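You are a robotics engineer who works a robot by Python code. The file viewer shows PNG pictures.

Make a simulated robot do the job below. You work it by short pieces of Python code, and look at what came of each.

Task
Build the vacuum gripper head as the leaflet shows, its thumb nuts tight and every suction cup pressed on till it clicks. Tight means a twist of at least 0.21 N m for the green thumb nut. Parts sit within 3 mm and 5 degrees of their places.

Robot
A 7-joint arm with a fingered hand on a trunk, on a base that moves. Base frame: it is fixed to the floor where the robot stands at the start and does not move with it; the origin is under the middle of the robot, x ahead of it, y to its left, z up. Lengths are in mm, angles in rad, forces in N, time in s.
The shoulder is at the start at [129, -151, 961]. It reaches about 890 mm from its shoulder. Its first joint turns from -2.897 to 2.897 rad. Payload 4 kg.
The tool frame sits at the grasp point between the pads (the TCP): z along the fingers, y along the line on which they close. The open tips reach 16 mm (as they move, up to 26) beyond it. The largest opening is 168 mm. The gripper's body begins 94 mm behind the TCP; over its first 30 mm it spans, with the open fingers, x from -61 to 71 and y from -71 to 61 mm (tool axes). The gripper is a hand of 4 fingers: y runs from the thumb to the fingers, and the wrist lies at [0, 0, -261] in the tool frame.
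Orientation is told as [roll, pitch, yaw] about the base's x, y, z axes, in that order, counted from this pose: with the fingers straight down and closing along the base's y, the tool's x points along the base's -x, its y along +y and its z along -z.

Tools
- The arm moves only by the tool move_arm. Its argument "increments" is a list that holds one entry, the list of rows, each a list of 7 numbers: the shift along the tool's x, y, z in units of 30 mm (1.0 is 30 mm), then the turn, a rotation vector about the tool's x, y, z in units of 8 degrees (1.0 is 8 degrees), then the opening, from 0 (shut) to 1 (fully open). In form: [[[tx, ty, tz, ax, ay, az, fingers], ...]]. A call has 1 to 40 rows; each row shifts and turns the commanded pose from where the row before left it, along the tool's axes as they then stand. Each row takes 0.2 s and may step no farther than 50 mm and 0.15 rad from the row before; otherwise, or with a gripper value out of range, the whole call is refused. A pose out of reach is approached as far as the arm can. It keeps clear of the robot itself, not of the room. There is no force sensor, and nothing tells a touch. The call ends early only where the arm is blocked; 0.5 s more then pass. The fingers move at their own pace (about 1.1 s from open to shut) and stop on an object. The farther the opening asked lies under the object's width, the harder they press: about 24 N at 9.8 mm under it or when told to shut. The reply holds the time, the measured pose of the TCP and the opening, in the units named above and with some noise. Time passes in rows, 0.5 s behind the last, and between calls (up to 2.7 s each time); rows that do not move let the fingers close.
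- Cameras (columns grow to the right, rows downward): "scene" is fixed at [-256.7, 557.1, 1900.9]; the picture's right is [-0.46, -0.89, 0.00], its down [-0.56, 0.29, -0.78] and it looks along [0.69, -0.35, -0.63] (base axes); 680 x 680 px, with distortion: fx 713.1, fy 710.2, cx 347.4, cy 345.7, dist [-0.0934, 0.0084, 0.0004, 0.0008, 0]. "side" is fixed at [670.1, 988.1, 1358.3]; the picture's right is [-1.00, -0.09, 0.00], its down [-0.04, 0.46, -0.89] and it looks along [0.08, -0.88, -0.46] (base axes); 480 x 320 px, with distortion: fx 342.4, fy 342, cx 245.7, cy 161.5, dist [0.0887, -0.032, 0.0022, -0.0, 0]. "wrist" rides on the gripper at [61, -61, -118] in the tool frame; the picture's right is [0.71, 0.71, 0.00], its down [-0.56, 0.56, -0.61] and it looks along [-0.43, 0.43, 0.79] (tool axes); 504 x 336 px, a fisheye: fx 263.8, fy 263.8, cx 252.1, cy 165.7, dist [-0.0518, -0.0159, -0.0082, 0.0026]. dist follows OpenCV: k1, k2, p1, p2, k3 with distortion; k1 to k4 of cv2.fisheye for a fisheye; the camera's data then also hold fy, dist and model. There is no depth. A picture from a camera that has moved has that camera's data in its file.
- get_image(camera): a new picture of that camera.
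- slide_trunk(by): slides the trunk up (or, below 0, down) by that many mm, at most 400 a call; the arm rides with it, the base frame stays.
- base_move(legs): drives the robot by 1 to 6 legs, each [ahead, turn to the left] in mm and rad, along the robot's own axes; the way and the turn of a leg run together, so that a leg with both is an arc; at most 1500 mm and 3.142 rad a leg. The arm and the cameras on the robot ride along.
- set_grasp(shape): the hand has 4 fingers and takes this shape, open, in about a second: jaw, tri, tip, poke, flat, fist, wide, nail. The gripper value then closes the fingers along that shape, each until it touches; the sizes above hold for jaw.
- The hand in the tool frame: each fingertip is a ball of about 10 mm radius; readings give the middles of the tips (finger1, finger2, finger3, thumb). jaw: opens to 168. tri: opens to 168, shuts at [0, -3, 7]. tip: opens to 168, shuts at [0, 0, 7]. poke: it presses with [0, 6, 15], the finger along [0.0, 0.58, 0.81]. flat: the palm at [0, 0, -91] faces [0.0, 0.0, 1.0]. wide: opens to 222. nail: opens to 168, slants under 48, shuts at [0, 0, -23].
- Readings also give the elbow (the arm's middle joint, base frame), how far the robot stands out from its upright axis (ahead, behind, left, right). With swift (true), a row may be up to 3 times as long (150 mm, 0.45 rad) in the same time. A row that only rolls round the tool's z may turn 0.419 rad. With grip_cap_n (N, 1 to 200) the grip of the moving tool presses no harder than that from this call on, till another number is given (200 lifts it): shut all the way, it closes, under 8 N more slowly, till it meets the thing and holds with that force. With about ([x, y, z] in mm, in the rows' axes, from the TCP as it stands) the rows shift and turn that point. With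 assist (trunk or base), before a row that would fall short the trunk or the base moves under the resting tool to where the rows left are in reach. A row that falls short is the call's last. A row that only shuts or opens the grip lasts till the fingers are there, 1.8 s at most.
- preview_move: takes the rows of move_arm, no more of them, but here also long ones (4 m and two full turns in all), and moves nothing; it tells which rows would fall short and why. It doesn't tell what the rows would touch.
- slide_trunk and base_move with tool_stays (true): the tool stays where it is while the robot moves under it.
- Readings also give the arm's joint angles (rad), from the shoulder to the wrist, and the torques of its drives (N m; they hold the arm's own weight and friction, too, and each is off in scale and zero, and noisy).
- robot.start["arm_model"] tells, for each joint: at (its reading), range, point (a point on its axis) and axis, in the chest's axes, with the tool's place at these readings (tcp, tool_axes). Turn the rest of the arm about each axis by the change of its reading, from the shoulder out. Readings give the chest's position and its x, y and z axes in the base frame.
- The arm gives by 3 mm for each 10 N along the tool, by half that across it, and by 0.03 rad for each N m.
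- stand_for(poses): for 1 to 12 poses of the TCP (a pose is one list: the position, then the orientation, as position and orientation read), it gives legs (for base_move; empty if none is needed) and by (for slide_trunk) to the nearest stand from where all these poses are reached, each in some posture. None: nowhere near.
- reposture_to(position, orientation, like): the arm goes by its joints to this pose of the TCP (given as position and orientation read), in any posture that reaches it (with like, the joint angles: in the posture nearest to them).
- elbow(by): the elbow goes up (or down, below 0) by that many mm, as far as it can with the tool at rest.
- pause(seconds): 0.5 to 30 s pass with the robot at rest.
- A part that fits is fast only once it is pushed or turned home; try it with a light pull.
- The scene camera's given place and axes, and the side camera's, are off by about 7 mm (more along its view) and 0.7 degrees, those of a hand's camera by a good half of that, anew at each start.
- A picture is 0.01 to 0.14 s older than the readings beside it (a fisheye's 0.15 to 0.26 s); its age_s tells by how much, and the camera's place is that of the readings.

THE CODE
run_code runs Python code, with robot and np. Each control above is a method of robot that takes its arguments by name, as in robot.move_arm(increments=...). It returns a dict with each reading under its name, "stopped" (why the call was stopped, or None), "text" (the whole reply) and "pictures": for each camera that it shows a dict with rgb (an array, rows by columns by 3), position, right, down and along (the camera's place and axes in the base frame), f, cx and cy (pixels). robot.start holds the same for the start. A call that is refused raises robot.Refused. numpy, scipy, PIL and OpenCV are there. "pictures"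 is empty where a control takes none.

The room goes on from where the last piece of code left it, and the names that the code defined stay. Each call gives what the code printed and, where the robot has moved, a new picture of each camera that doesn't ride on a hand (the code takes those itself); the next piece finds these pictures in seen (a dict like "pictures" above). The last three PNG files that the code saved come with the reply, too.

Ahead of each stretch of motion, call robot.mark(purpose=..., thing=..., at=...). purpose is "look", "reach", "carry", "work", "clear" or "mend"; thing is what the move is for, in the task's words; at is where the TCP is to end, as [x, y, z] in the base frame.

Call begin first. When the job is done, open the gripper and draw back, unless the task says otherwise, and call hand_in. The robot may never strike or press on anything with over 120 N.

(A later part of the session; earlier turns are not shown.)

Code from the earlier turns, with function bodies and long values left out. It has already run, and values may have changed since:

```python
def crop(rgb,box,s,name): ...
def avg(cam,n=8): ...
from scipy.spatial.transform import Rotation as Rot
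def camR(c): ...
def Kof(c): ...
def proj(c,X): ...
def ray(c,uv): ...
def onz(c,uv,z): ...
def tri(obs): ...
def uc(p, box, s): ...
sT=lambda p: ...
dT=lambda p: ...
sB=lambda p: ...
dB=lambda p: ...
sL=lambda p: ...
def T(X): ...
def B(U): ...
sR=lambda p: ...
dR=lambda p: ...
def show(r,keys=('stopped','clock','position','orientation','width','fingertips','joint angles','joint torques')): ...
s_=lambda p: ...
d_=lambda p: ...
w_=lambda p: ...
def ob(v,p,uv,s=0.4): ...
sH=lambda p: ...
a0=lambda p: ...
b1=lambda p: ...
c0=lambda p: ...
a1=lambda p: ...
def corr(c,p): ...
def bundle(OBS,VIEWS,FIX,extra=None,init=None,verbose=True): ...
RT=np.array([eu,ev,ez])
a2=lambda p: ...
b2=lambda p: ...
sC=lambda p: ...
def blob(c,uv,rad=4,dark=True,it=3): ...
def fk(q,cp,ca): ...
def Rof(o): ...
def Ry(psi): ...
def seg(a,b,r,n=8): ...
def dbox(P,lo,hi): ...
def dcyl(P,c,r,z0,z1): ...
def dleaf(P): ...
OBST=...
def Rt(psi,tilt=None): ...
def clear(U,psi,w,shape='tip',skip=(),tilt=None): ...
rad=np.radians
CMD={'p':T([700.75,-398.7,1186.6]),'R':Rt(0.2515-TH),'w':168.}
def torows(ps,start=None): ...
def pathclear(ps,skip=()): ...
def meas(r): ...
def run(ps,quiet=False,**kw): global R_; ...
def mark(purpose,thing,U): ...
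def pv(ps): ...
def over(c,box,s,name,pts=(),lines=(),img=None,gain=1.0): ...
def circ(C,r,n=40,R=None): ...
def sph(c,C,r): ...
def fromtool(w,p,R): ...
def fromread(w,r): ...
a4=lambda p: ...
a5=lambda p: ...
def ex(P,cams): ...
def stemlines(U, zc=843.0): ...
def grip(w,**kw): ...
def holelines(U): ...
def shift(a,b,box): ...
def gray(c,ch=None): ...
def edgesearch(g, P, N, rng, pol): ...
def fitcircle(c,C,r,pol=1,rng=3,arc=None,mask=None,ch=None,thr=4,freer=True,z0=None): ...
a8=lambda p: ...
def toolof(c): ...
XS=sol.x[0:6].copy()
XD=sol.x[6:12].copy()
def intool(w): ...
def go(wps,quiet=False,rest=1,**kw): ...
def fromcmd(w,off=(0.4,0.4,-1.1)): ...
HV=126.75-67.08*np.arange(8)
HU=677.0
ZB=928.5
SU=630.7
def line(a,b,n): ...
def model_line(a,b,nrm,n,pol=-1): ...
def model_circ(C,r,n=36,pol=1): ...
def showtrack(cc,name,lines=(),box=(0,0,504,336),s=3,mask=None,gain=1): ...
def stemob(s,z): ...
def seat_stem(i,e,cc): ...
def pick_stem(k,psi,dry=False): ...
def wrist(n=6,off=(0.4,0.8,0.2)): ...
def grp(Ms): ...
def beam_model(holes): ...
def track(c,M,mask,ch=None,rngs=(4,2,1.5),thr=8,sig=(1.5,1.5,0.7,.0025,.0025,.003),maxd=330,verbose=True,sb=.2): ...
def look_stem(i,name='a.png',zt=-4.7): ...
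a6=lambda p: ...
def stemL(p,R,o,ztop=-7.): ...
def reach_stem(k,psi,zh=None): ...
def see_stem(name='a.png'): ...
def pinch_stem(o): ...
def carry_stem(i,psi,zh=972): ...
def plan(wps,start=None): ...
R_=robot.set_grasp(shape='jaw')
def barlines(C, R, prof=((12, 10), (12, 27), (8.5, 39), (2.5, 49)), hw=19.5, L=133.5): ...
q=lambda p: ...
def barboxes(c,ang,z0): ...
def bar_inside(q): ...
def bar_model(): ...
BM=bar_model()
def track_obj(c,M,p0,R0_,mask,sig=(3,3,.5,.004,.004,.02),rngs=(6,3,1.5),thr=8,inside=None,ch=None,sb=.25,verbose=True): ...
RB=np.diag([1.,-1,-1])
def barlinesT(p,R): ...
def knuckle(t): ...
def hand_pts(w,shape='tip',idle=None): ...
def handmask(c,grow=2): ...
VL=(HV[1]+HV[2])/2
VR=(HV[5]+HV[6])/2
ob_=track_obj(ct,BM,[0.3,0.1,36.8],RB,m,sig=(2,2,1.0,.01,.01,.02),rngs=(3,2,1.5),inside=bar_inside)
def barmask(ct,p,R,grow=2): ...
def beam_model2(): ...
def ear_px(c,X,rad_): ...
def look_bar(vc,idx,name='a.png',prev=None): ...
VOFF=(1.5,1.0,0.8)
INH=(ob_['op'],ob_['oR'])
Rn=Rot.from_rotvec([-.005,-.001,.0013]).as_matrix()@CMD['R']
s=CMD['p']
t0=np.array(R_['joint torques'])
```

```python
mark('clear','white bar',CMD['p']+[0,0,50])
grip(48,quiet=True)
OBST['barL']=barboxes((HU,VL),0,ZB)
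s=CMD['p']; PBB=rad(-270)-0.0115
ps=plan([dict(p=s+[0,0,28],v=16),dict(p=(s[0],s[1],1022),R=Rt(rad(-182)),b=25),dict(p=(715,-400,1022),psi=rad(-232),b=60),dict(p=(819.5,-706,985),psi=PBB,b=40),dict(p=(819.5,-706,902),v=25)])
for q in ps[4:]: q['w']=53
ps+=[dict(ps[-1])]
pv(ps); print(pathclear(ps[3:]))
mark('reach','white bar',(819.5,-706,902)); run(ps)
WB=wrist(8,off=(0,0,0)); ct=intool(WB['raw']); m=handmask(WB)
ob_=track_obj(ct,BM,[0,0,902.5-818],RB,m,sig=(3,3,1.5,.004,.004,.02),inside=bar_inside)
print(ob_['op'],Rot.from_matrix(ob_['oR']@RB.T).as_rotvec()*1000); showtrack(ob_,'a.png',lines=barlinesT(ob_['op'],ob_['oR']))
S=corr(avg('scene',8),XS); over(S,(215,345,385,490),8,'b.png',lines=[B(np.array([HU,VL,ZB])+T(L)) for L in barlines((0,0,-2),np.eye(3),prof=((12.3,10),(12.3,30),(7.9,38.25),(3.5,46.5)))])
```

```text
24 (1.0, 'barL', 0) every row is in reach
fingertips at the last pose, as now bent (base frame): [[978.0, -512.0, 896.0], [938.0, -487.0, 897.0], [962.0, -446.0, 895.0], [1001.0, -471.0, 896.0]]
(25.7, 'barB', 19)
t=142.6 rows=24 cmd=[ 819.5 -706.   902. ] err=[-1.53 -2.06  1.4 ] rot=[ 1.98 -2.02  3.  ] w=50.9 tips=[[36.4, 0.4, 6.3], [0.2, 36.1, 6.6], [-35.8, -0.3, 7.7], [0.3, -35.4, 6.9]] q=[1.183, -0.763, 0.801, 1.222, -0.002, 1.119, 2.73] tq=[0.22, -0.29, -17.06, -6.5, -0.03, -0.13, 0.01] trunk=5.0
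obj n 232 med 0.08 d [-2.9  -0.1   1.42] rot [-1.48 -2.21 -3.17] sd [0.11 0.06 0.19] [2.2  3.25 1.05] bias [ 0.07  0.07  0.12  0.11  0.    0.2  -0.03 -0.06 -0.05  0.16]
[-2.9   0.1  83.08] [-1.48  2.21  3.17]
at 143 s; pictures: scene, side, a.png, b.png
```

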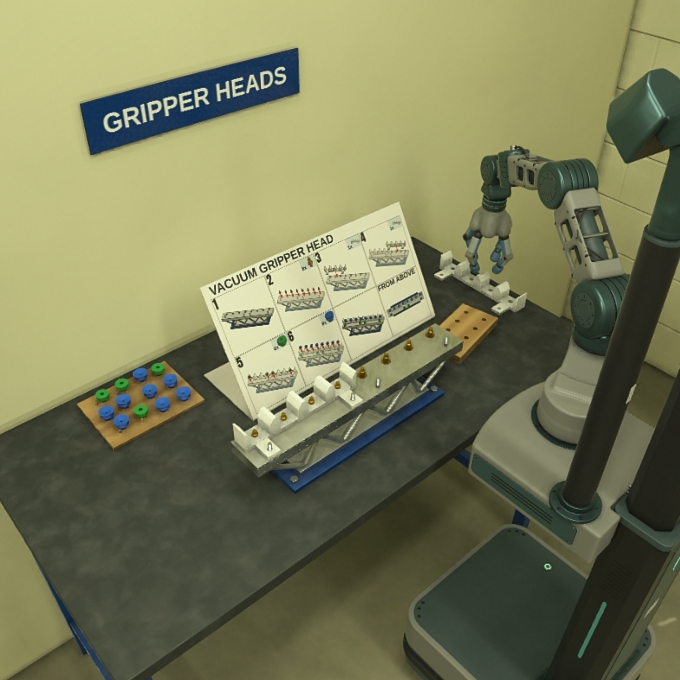

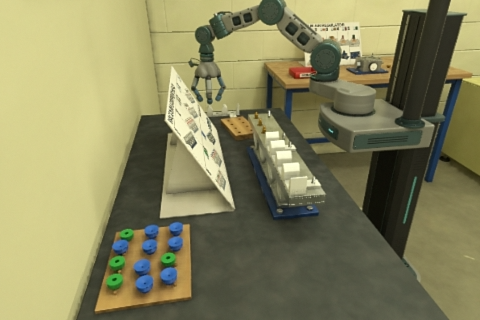

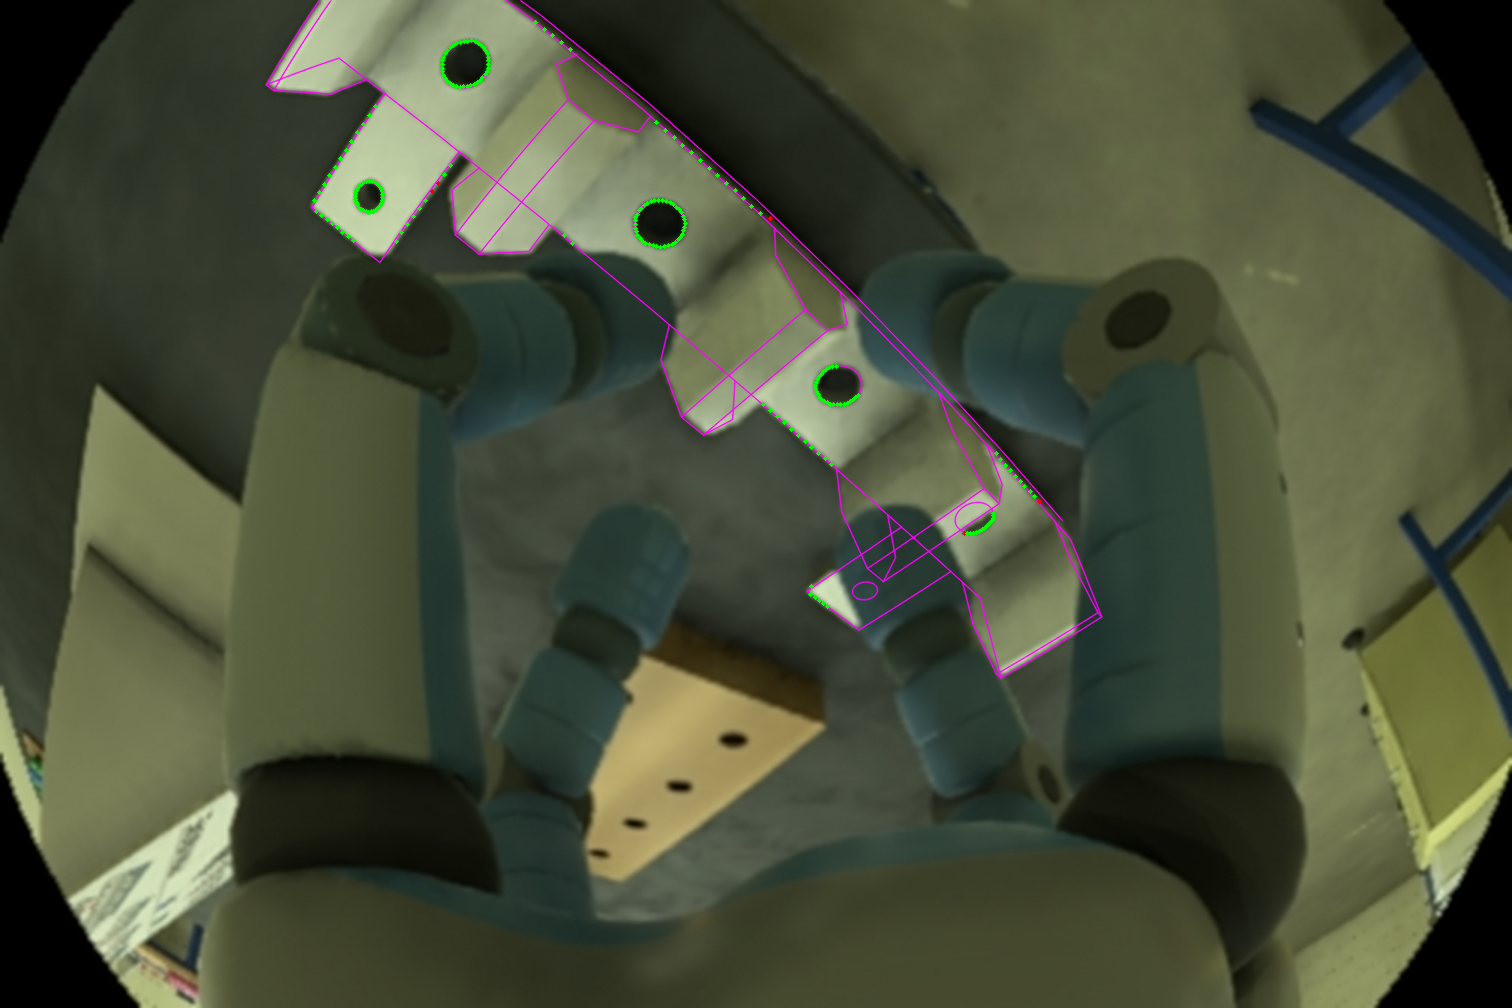

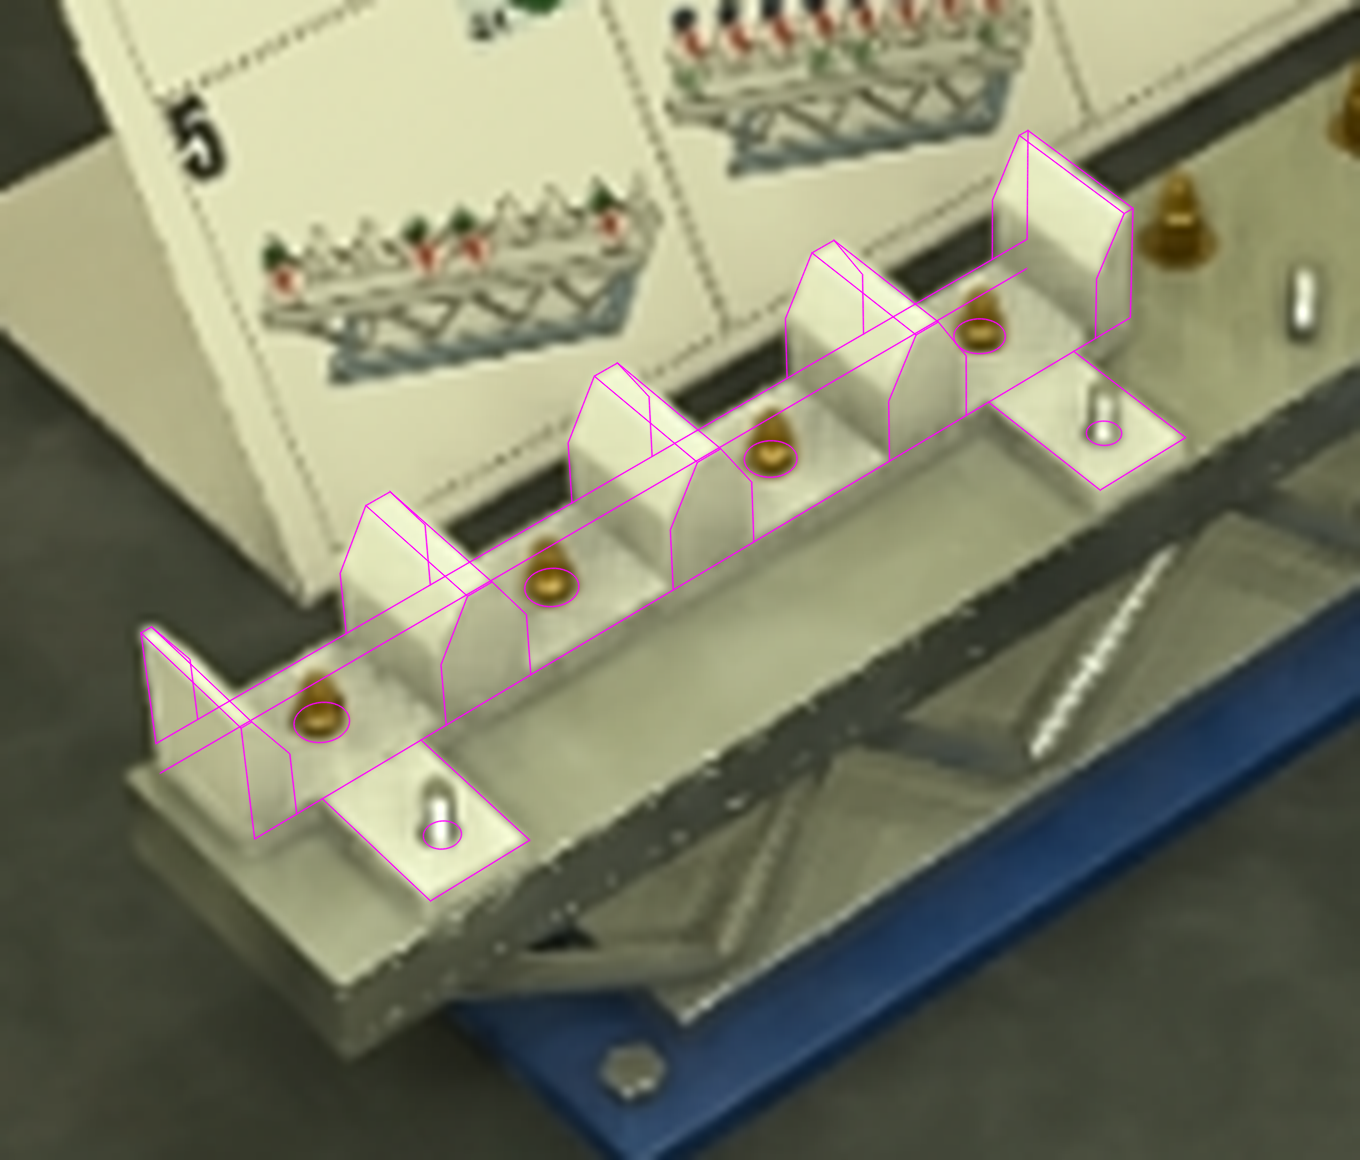

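```python
s=CMD['p']; g=s+CMD['R']@[-2.7,0.1,0]; g[2]=855.3
mark('reach','white bar',g)
go([dict(p=(g[0],g[1],880),v=13),dict(p=g,v=13)],rest=0)
assert meas(R_)[0][2]-855.3<3
grip(0,grip_cap_n=22)
WC=wrist(8,off=(0,0,0)); ct=intool(WC['raw']); m=handmask(WC)
ob_=track_obj(ct,BM,[0,0,36.5],RB,m,sig=(3,3,1.0,.004,.004,.02),inside=bar_inside)
rv=Rot.from_matrix(ob_['oR']@RB.T).as_rotvec(); print(ob_['op'],rv*1000)
assert np.hypot(*ob_['op'][:2])<3
INH=(ob_['op'],ob_['oR']); OBST.pop('barB')
def heldclear(ps,P):
    best=(999,)
    for i,q in enumerate(ps):
        X=q['p']+(INH[0]+P@INH[1].T)@q['R'].T
        for k,f in OBST.items():
            d=f(X).min()
            if d<best[0]: best=(round(d,1),k,i)
    return best
BP=np.array([(x,y,z) for x in(-19.5,19.5) for y in np.linspace(-133.5,133.5,19) for z in(0,44)]+[(-60.5,y,0) for y in(-114,-86,86,114)])
s=CMD['p']; Rf=Rt(rad(-180))@Rot.from_rotvec(rv).as_matrix().T; h=np.array([HU-0.8,VR-0.9-3,0])-Rf@INH[0]; h[2]=992.5
ps=plan([dict(p=s+[0,0,15],v=8),dict(p=(s[0]-10,s[1],1010),v=35,b=50),dict(p=(700,-520,1030),psi=rad(-205),b=60,v=40),dict(p=(h[0],h[1]-12,1030),R=Rf,b=15,v=40),dict(p=h,v=9)]); ps+=[dict(ps[-1])]*2
pv(ps); print(heldclear(ps[:-6],BP),heldclear(ps,BP))
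```

```text
t=144.3 rows=4 cmd=[ 819.43 -703.3   855.3 ] err=[-0.77 -2.88  1.1 ] rot=[ 1.98 -2.02  3.  ] w=50.9 tips=[[36.4, 0.4, 6.3], [0.2, 36.1, 6.6], [-35.8, -0.3, 7.7], [0.3, -35.4, 6.9]] q=[1.178, -0.759, 0.878, 1.258, -0.002, 1.005, 2.733] tq=[-0.97, 0.51, -16.96, -6.76, -0.12, 0.02, -0.02] trunk=5.0
t=145.9 rows=1 cmd=[ 819.43 -703.3   855.3 ] err=[-0.64 -2.4   0.8 ] rot=[ 3.   -0.03  3.  ] w=23.3 tips=[[25.7, 0.8, 6.3], [-0.1, 18.0, 6.6], [-24.0, -0.3, 7.5], [0.2, -19.1, 5.3]] q=[1.178, -0.759, 0.878, 1.258, -0.002, 1.005, 2.733] tq=[-0.36, 0.67, -17.24, -7.04, -0.01, -0.06, 0.01] trunk=5.0
obj n 164 med 0.06 d [ 0.15 -1.32 -0.35] rot [-1.84 -2.89 -4.1 ] sd [0.15 0.07 0.27] [2.11 3.   1.45] bias [-0.   -0.    0.18  0.21 -0.    0.28 -0.21 -0.09 -0.06  0.1 ]
[ 0.15  1.32 36.85] [-1.84  2.89  4.1 ]
28 (26.3, 'p6', 25) every row is in reach
fingertips at the last pose, as now bent (base frame): [[740.0, -62.0, 986.0], [720.0, -87.0, 986.0], [692.0, -75.0, 986.0], [710.0, -50.0, 987.0]]
(np.float64(23.6), 'barL', 21) (np.float64(5.2), 'barL', 25)
at 146 s; pictures: scene, side
```

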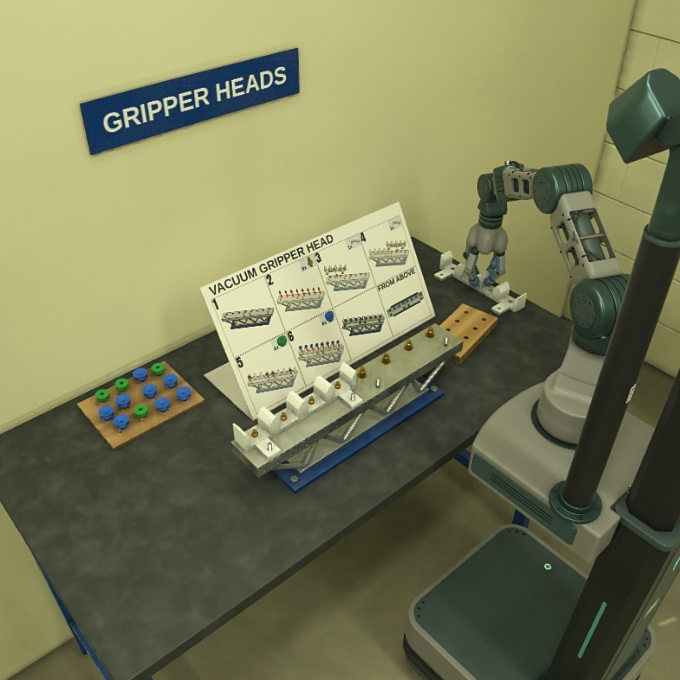

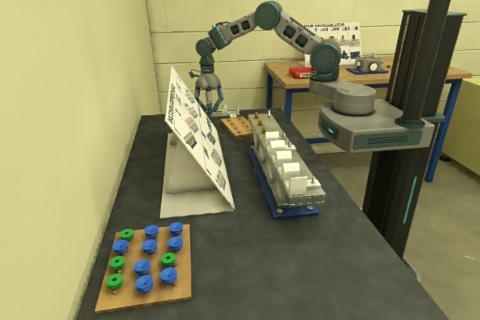

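```python
h[2]=994.
ps=plan([dict(p=s+[0,0,15],v=8),dict(p=(s[0]-10,s[1],1010),v=35,b=50),dict(p=(700,-520,1030),psi=rad(-205),b=60,v=40),dict(p=(h[0],h[1]-12,1030),R=Rf,b=15,v=40),dict(p=h,v=9)]); ps+=[dict(ps[-1])]
mark('carry','white bar',(HU,VR,965)); run(ps)
def leftmask(c):
    p,R=toolof(c); return barmask(intool(c['raw']),R.T@(B([HU,VL,ZB])-p),R.T@RT.T,grow=3)
VOFF=(0.8,0.8,0.8)
pb,Rb,cc,o=look_bar(VR,(4,7),prev=leftmask)
```

```text
t=151.8 rows=27 cmd=[ 676.15 -244.84  994.  ] err=[-0.96 -1.1   0.4 ] rot=[-0.85 -0.88 -2.21] w=23.3 tips=[[25.7, 0.8, 6.3], [-0.1, 18.0, 6.6], [-24.0, -0.3, 7.5], [-0.7, -18.0, 6.0]] q=[1.018, -1.751, 0.248, 1.775, -0.002, 1.121, 2.304] tq=[-0.24, 0.27, -12.38, -7.74, -0.1, -0.05, 0.0] trunk=5.0
track n 87 med 0.03 vis-cmd [1.88 0.8  0.47] rot [-5.37 -1.01 -0.48] sd [0.36 1.5  0.53] bias [0.13 0.08 0.   0.  ]
in hand [ 0.11  0.86 37.1 ] [2.48 2.88 3.84] 128
bar centre [ 1.07 -2.84 28.87] [-1.05 -1.   -0.22] ears [array([ 1.08, -2.84, 36.71]), array([ 1.03, -2.8 , 36.92])]
4 scene res [ 0.01 -0.48]; side res [-0.28  0.14]
7 scene res [0.27 0.12];
at 152 s; pictures: scene, side, a.png, b.png
```

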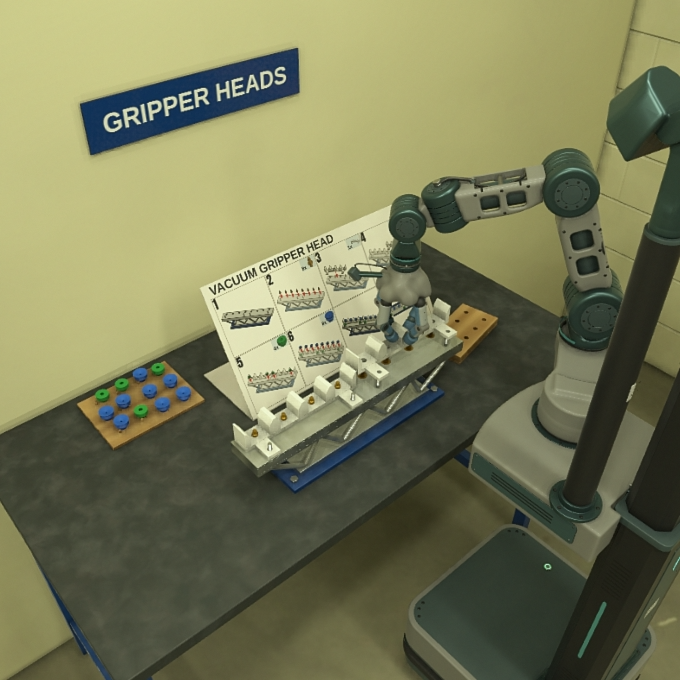

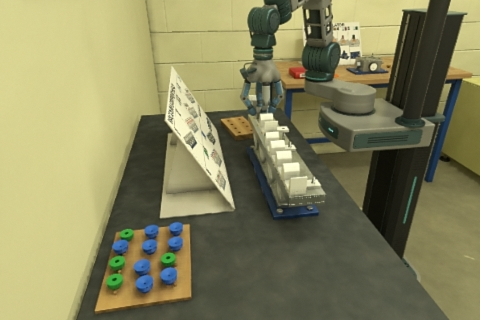

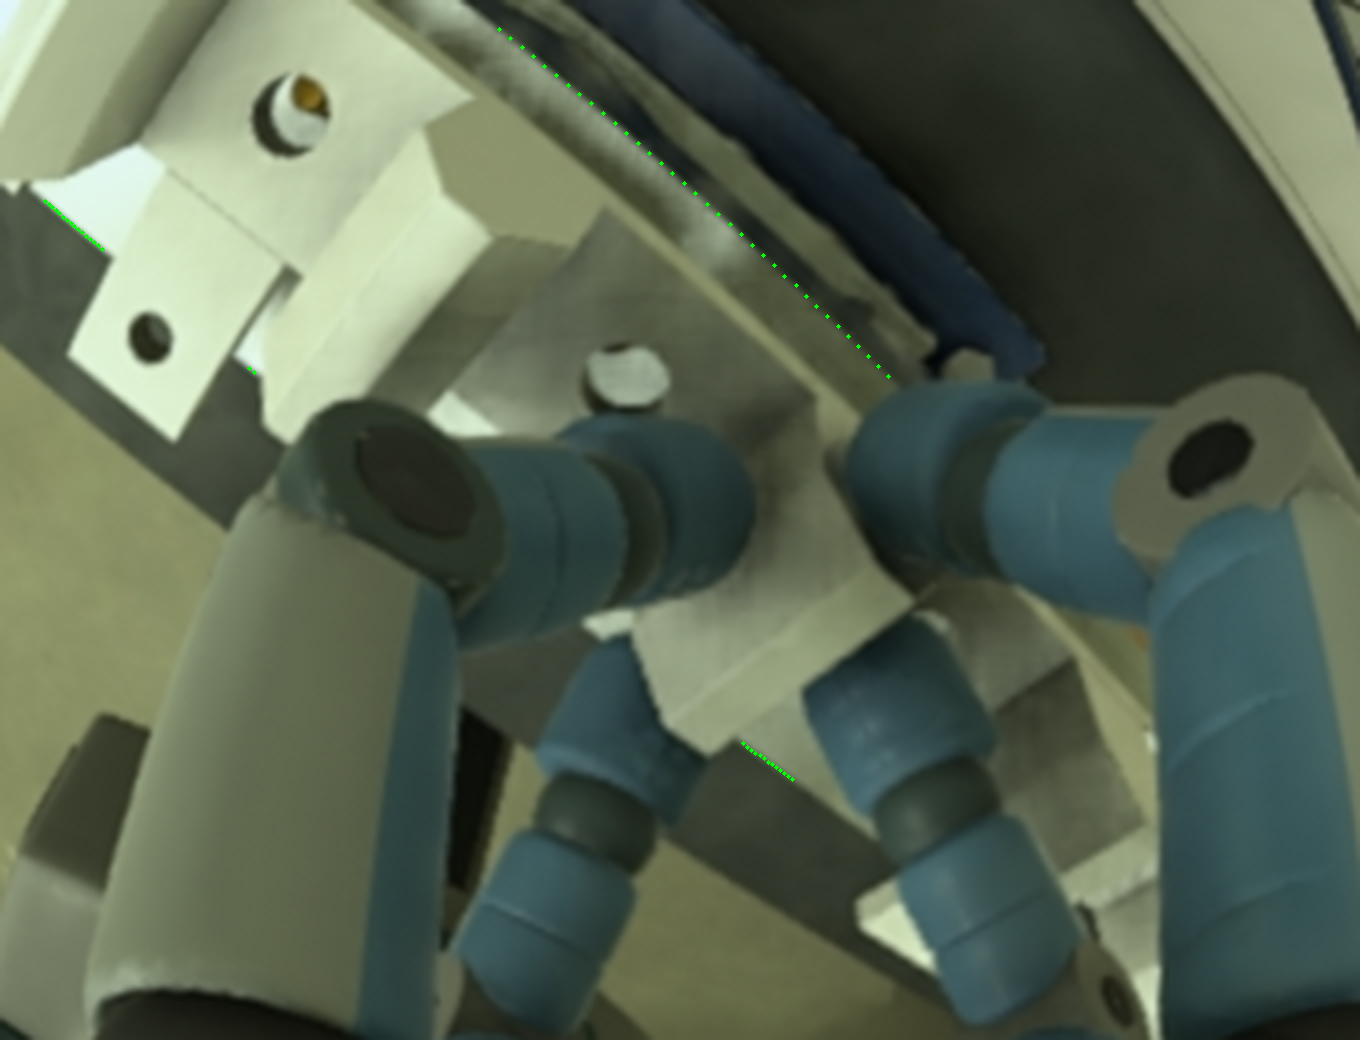

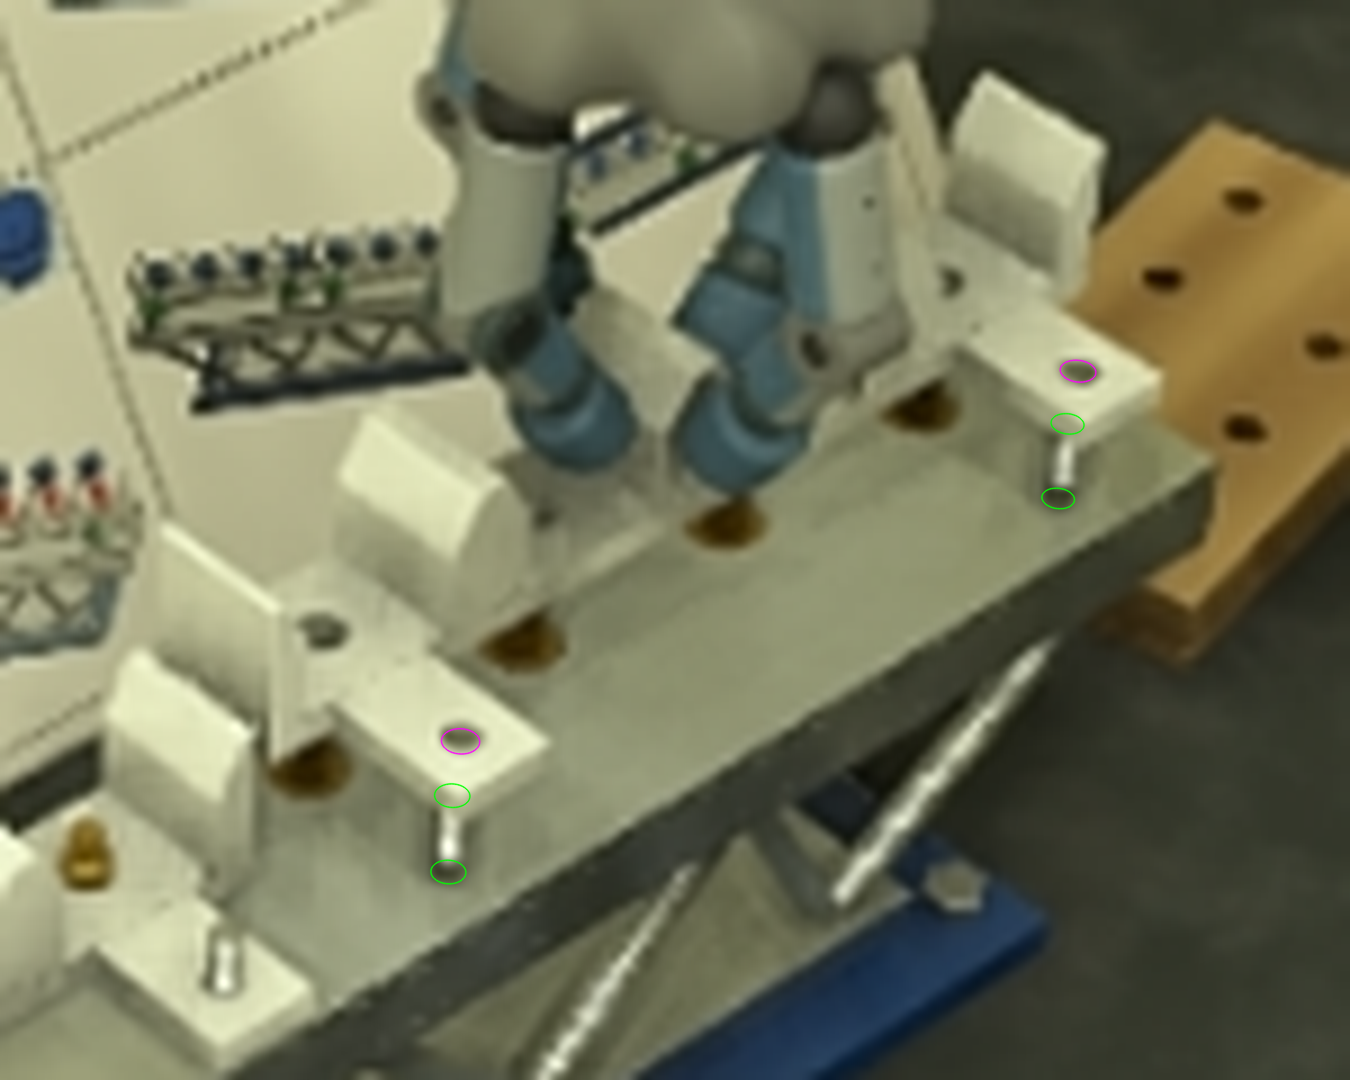

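```python
def brass_blob(c,uv,rad_=5):
    q=dict(c); f=c['f64']; q['f64']=np.repeat(np.clip(f[...,0]-f[...,2],0,None)[...,None],3,2); return blob(q,uv,rad_,dark=False)
u_=uc((308,94),(60,0),4)
X=T(onz(cc,u_,949.8))[0]; print('stem top seen at',X-[HU,HV[4],0], proj(cc,B([HU,HV[4],949.8])),u_)
over(cc,(115,10,155,50),22,'a.png',lines=[circ(B([HU,HV[4],949.8]),3.2),(circ(B([HU,HV[4],942.5]),5.75),(0,255,255))],gain=1.2)
```

```text
stem top seen at [ -0.46   0.93 949.8 ] [[137.99  23.32]] [136.62  23.12]
at 152 s; pictures: a.png
```

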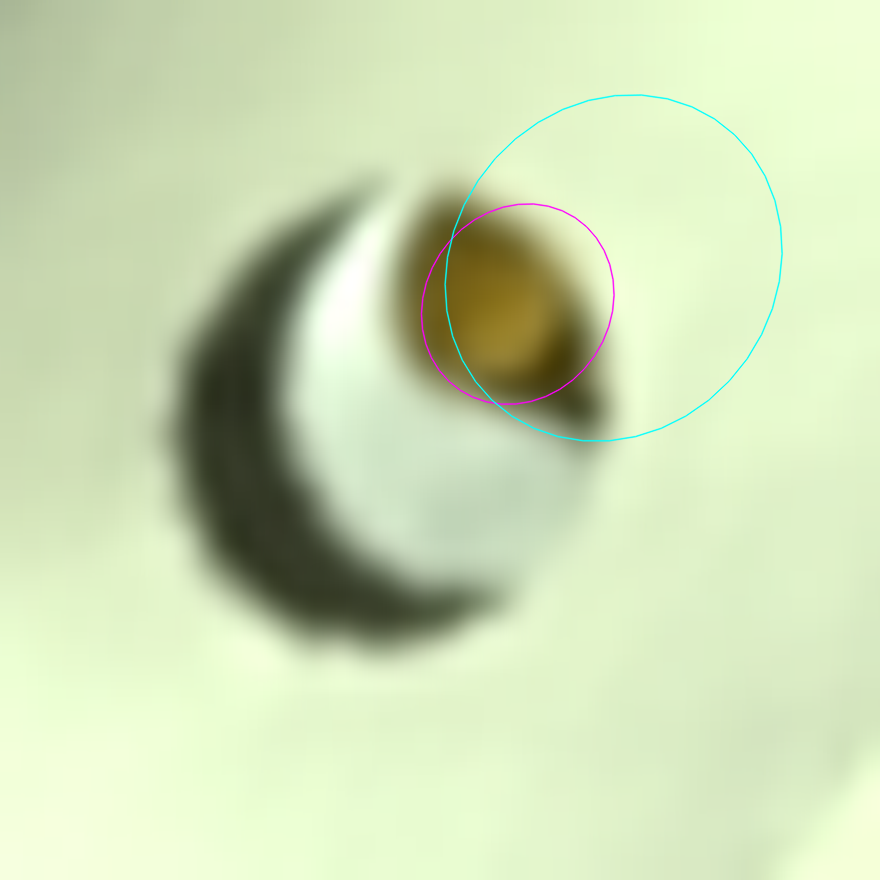

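```python
s=CMD['p']
go([dict(p=s+[-0.9,3.2,-2.5],v=3)])
pb,Rb,cc,o=look_bar(VR,(4,7),prev=leftmask)
over(cc,(115,10,155,50),22,'a.png',lines=[circ(B([HU,HV[4],949.8]),3.2),(circ(B([HU,HV[4],942.5]),5.75),(0,255,255))],gain=1.2)
```

```text
t=153.0 rows=3 cmd=[ 675.25 -241.64  991.5 ] err=[-0.1  -0.46  1.1 ] rot=[-0.85 -0.88 -2.21] w=23.4 tips=[[25.7, 0.8, 6.3], [0.1, 19.1, 6.2], [-24.0, -0.3, 7.5], [-0.2, -18.8, 6.6]] q=[1.011, -1.752, 0.255, 1.773, -0.002, 1.114, 2.311] tq=[-0.32, 0.15, -12.63, -7.48, -0.07, -0.07, 0.0] trunk=5.0
track n 88 med 0.04 vis-cmd [2.74 0.8  0.38] rot [-5.32 -1.33 -0.61] sd [0.36 1.5  0.53] bias [0.15 0.07 0.   0.  ]
in hand [ 0.14  0.94 36.98] [2.01 3.2  4.45] 126
bar centre [ 1.08  0.28 26.41] [-1.46 -1.64 -0.96] ears [array([ 1.16,  0.32, 34.18]), array([ 0.97,  0.36, 34.48])]
4 scene res [ 0.44 -0.4 ]; side res [-1.5  -4.31]
7 scene res [0.38 0.09];
at 153 s; pictures: scene, side, b.png, a.png
```

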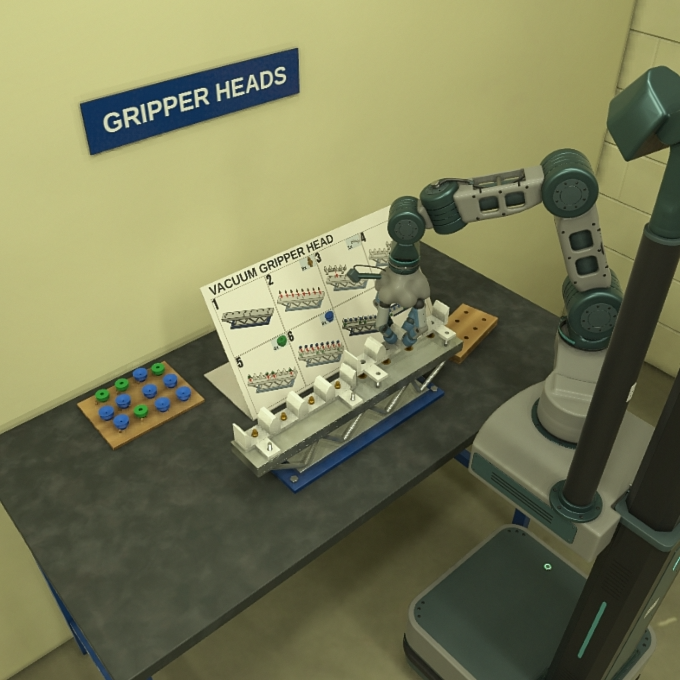

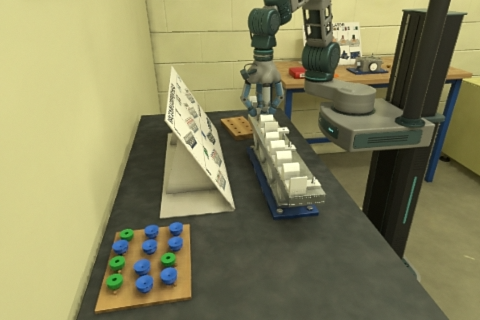

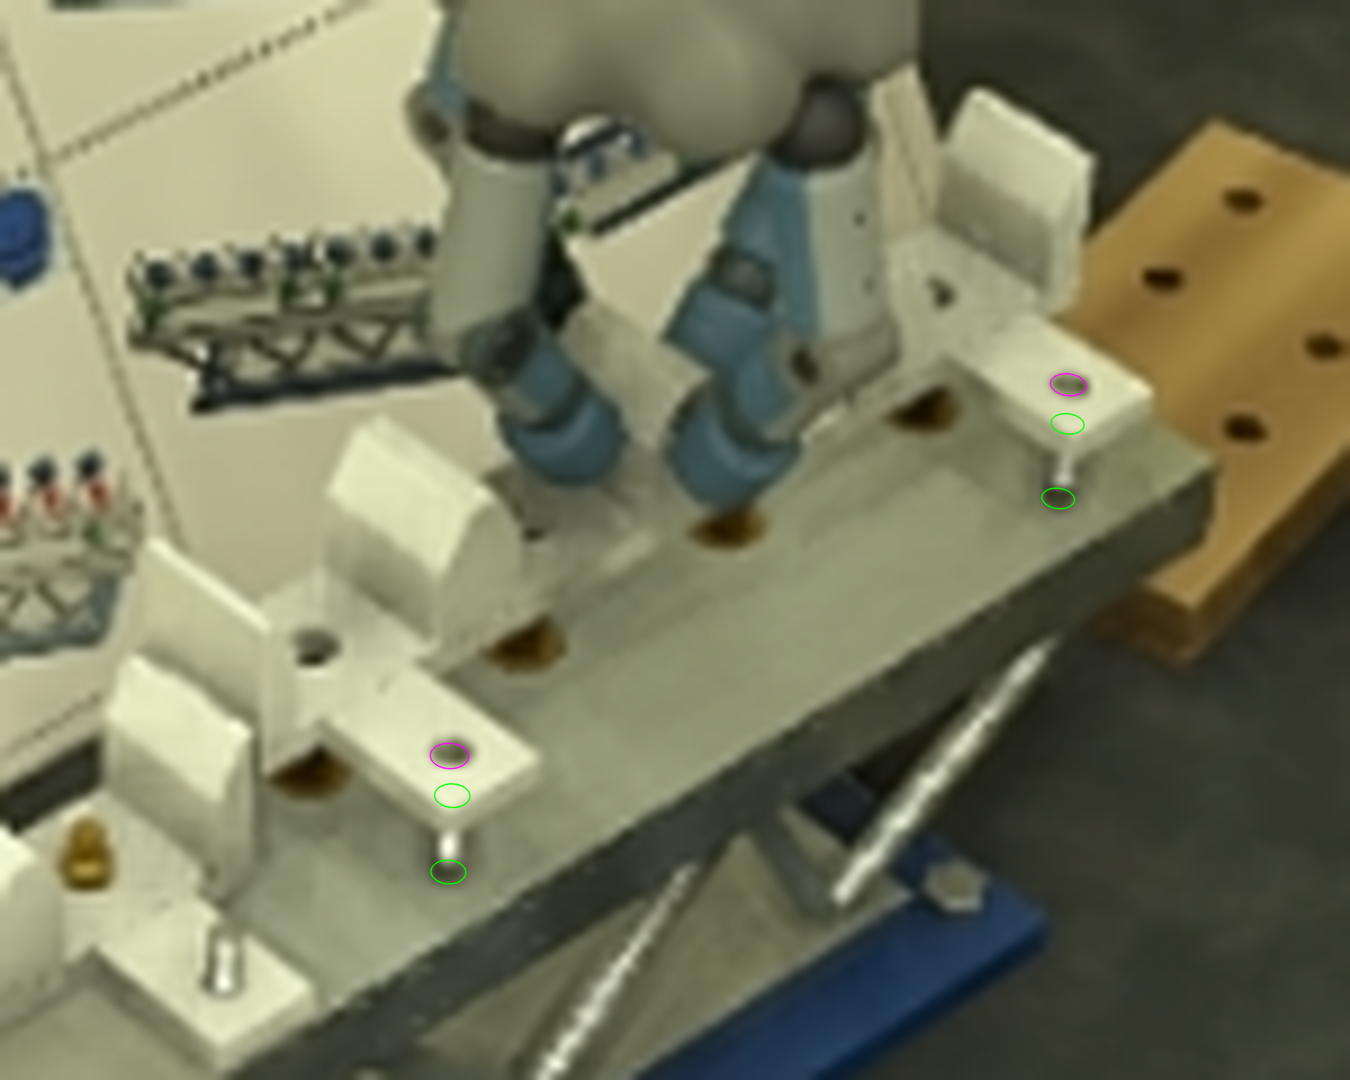

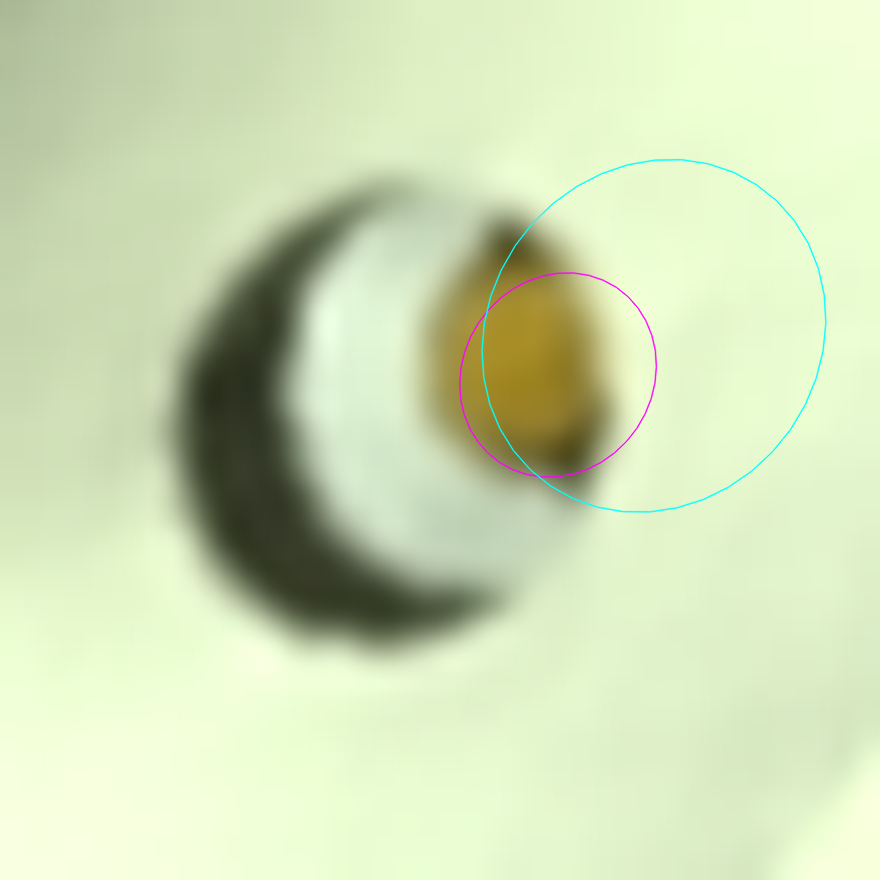

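```python
s=CMD['p']; t0=np.array(R_['joint torques'])
go([dict(p=s+[-0.9,0.8,-1.2],v=2),dict(p=s+[-0.9,0.8,-9],v=3)])
print(np.array(R_['joint torques'])-t0)
VOFF=(2,0.0,0.6)
pb,Rb,cc,o=look_bar(VR,(4,7),prev=leftmask)
```

```text
t=154.5 rows=5 cmd=[ 674.35 -240.84  982.5 ] err=[-1.89 -0.46  0.2 ] rot=[-0.85 -0.88 -2.21] w=23.4 tips=[[25.7, 0.8, 6.3], [0.1, 19.1, 6.2], [-24.0, -0.3, 7.5], [-0.2, -18.8, 6.6]] q=[1.012, -1.759, 0.265, 1.791, -0.002, 1.086, 2.316] tq=[-0.31, 0.18, -12.62, -7.48, -0.05, -0.03, -0.02] trunk=5.0
[ 0.01  0.03  0.01  0.    0.02  0.04 -0.02]
track n 89 med 0.03 vis-cmd [1.85 0.   0.33] rot [-5.34 -0.64 -0.5 ] sd [0.34 1.5  0.52] bias [0.11 0.09 0.   0.  ]
in hand [ 0.27  0.92 36.99] [0.5  5.1  2.71] 140
bar centre [-0.6   0.3  17.34] [-2.99 -2.84  0.89] ears [array([-0.71,  0.26, 24.91]), array([-0.54,  0.3 , 25.51])]
4 scene res [-0.55 -0.39]; side res [-0.12  0.16]
7 scene res [0.18 0.26];
at 155 s; pictures: scene, side, a.png, b.png
```

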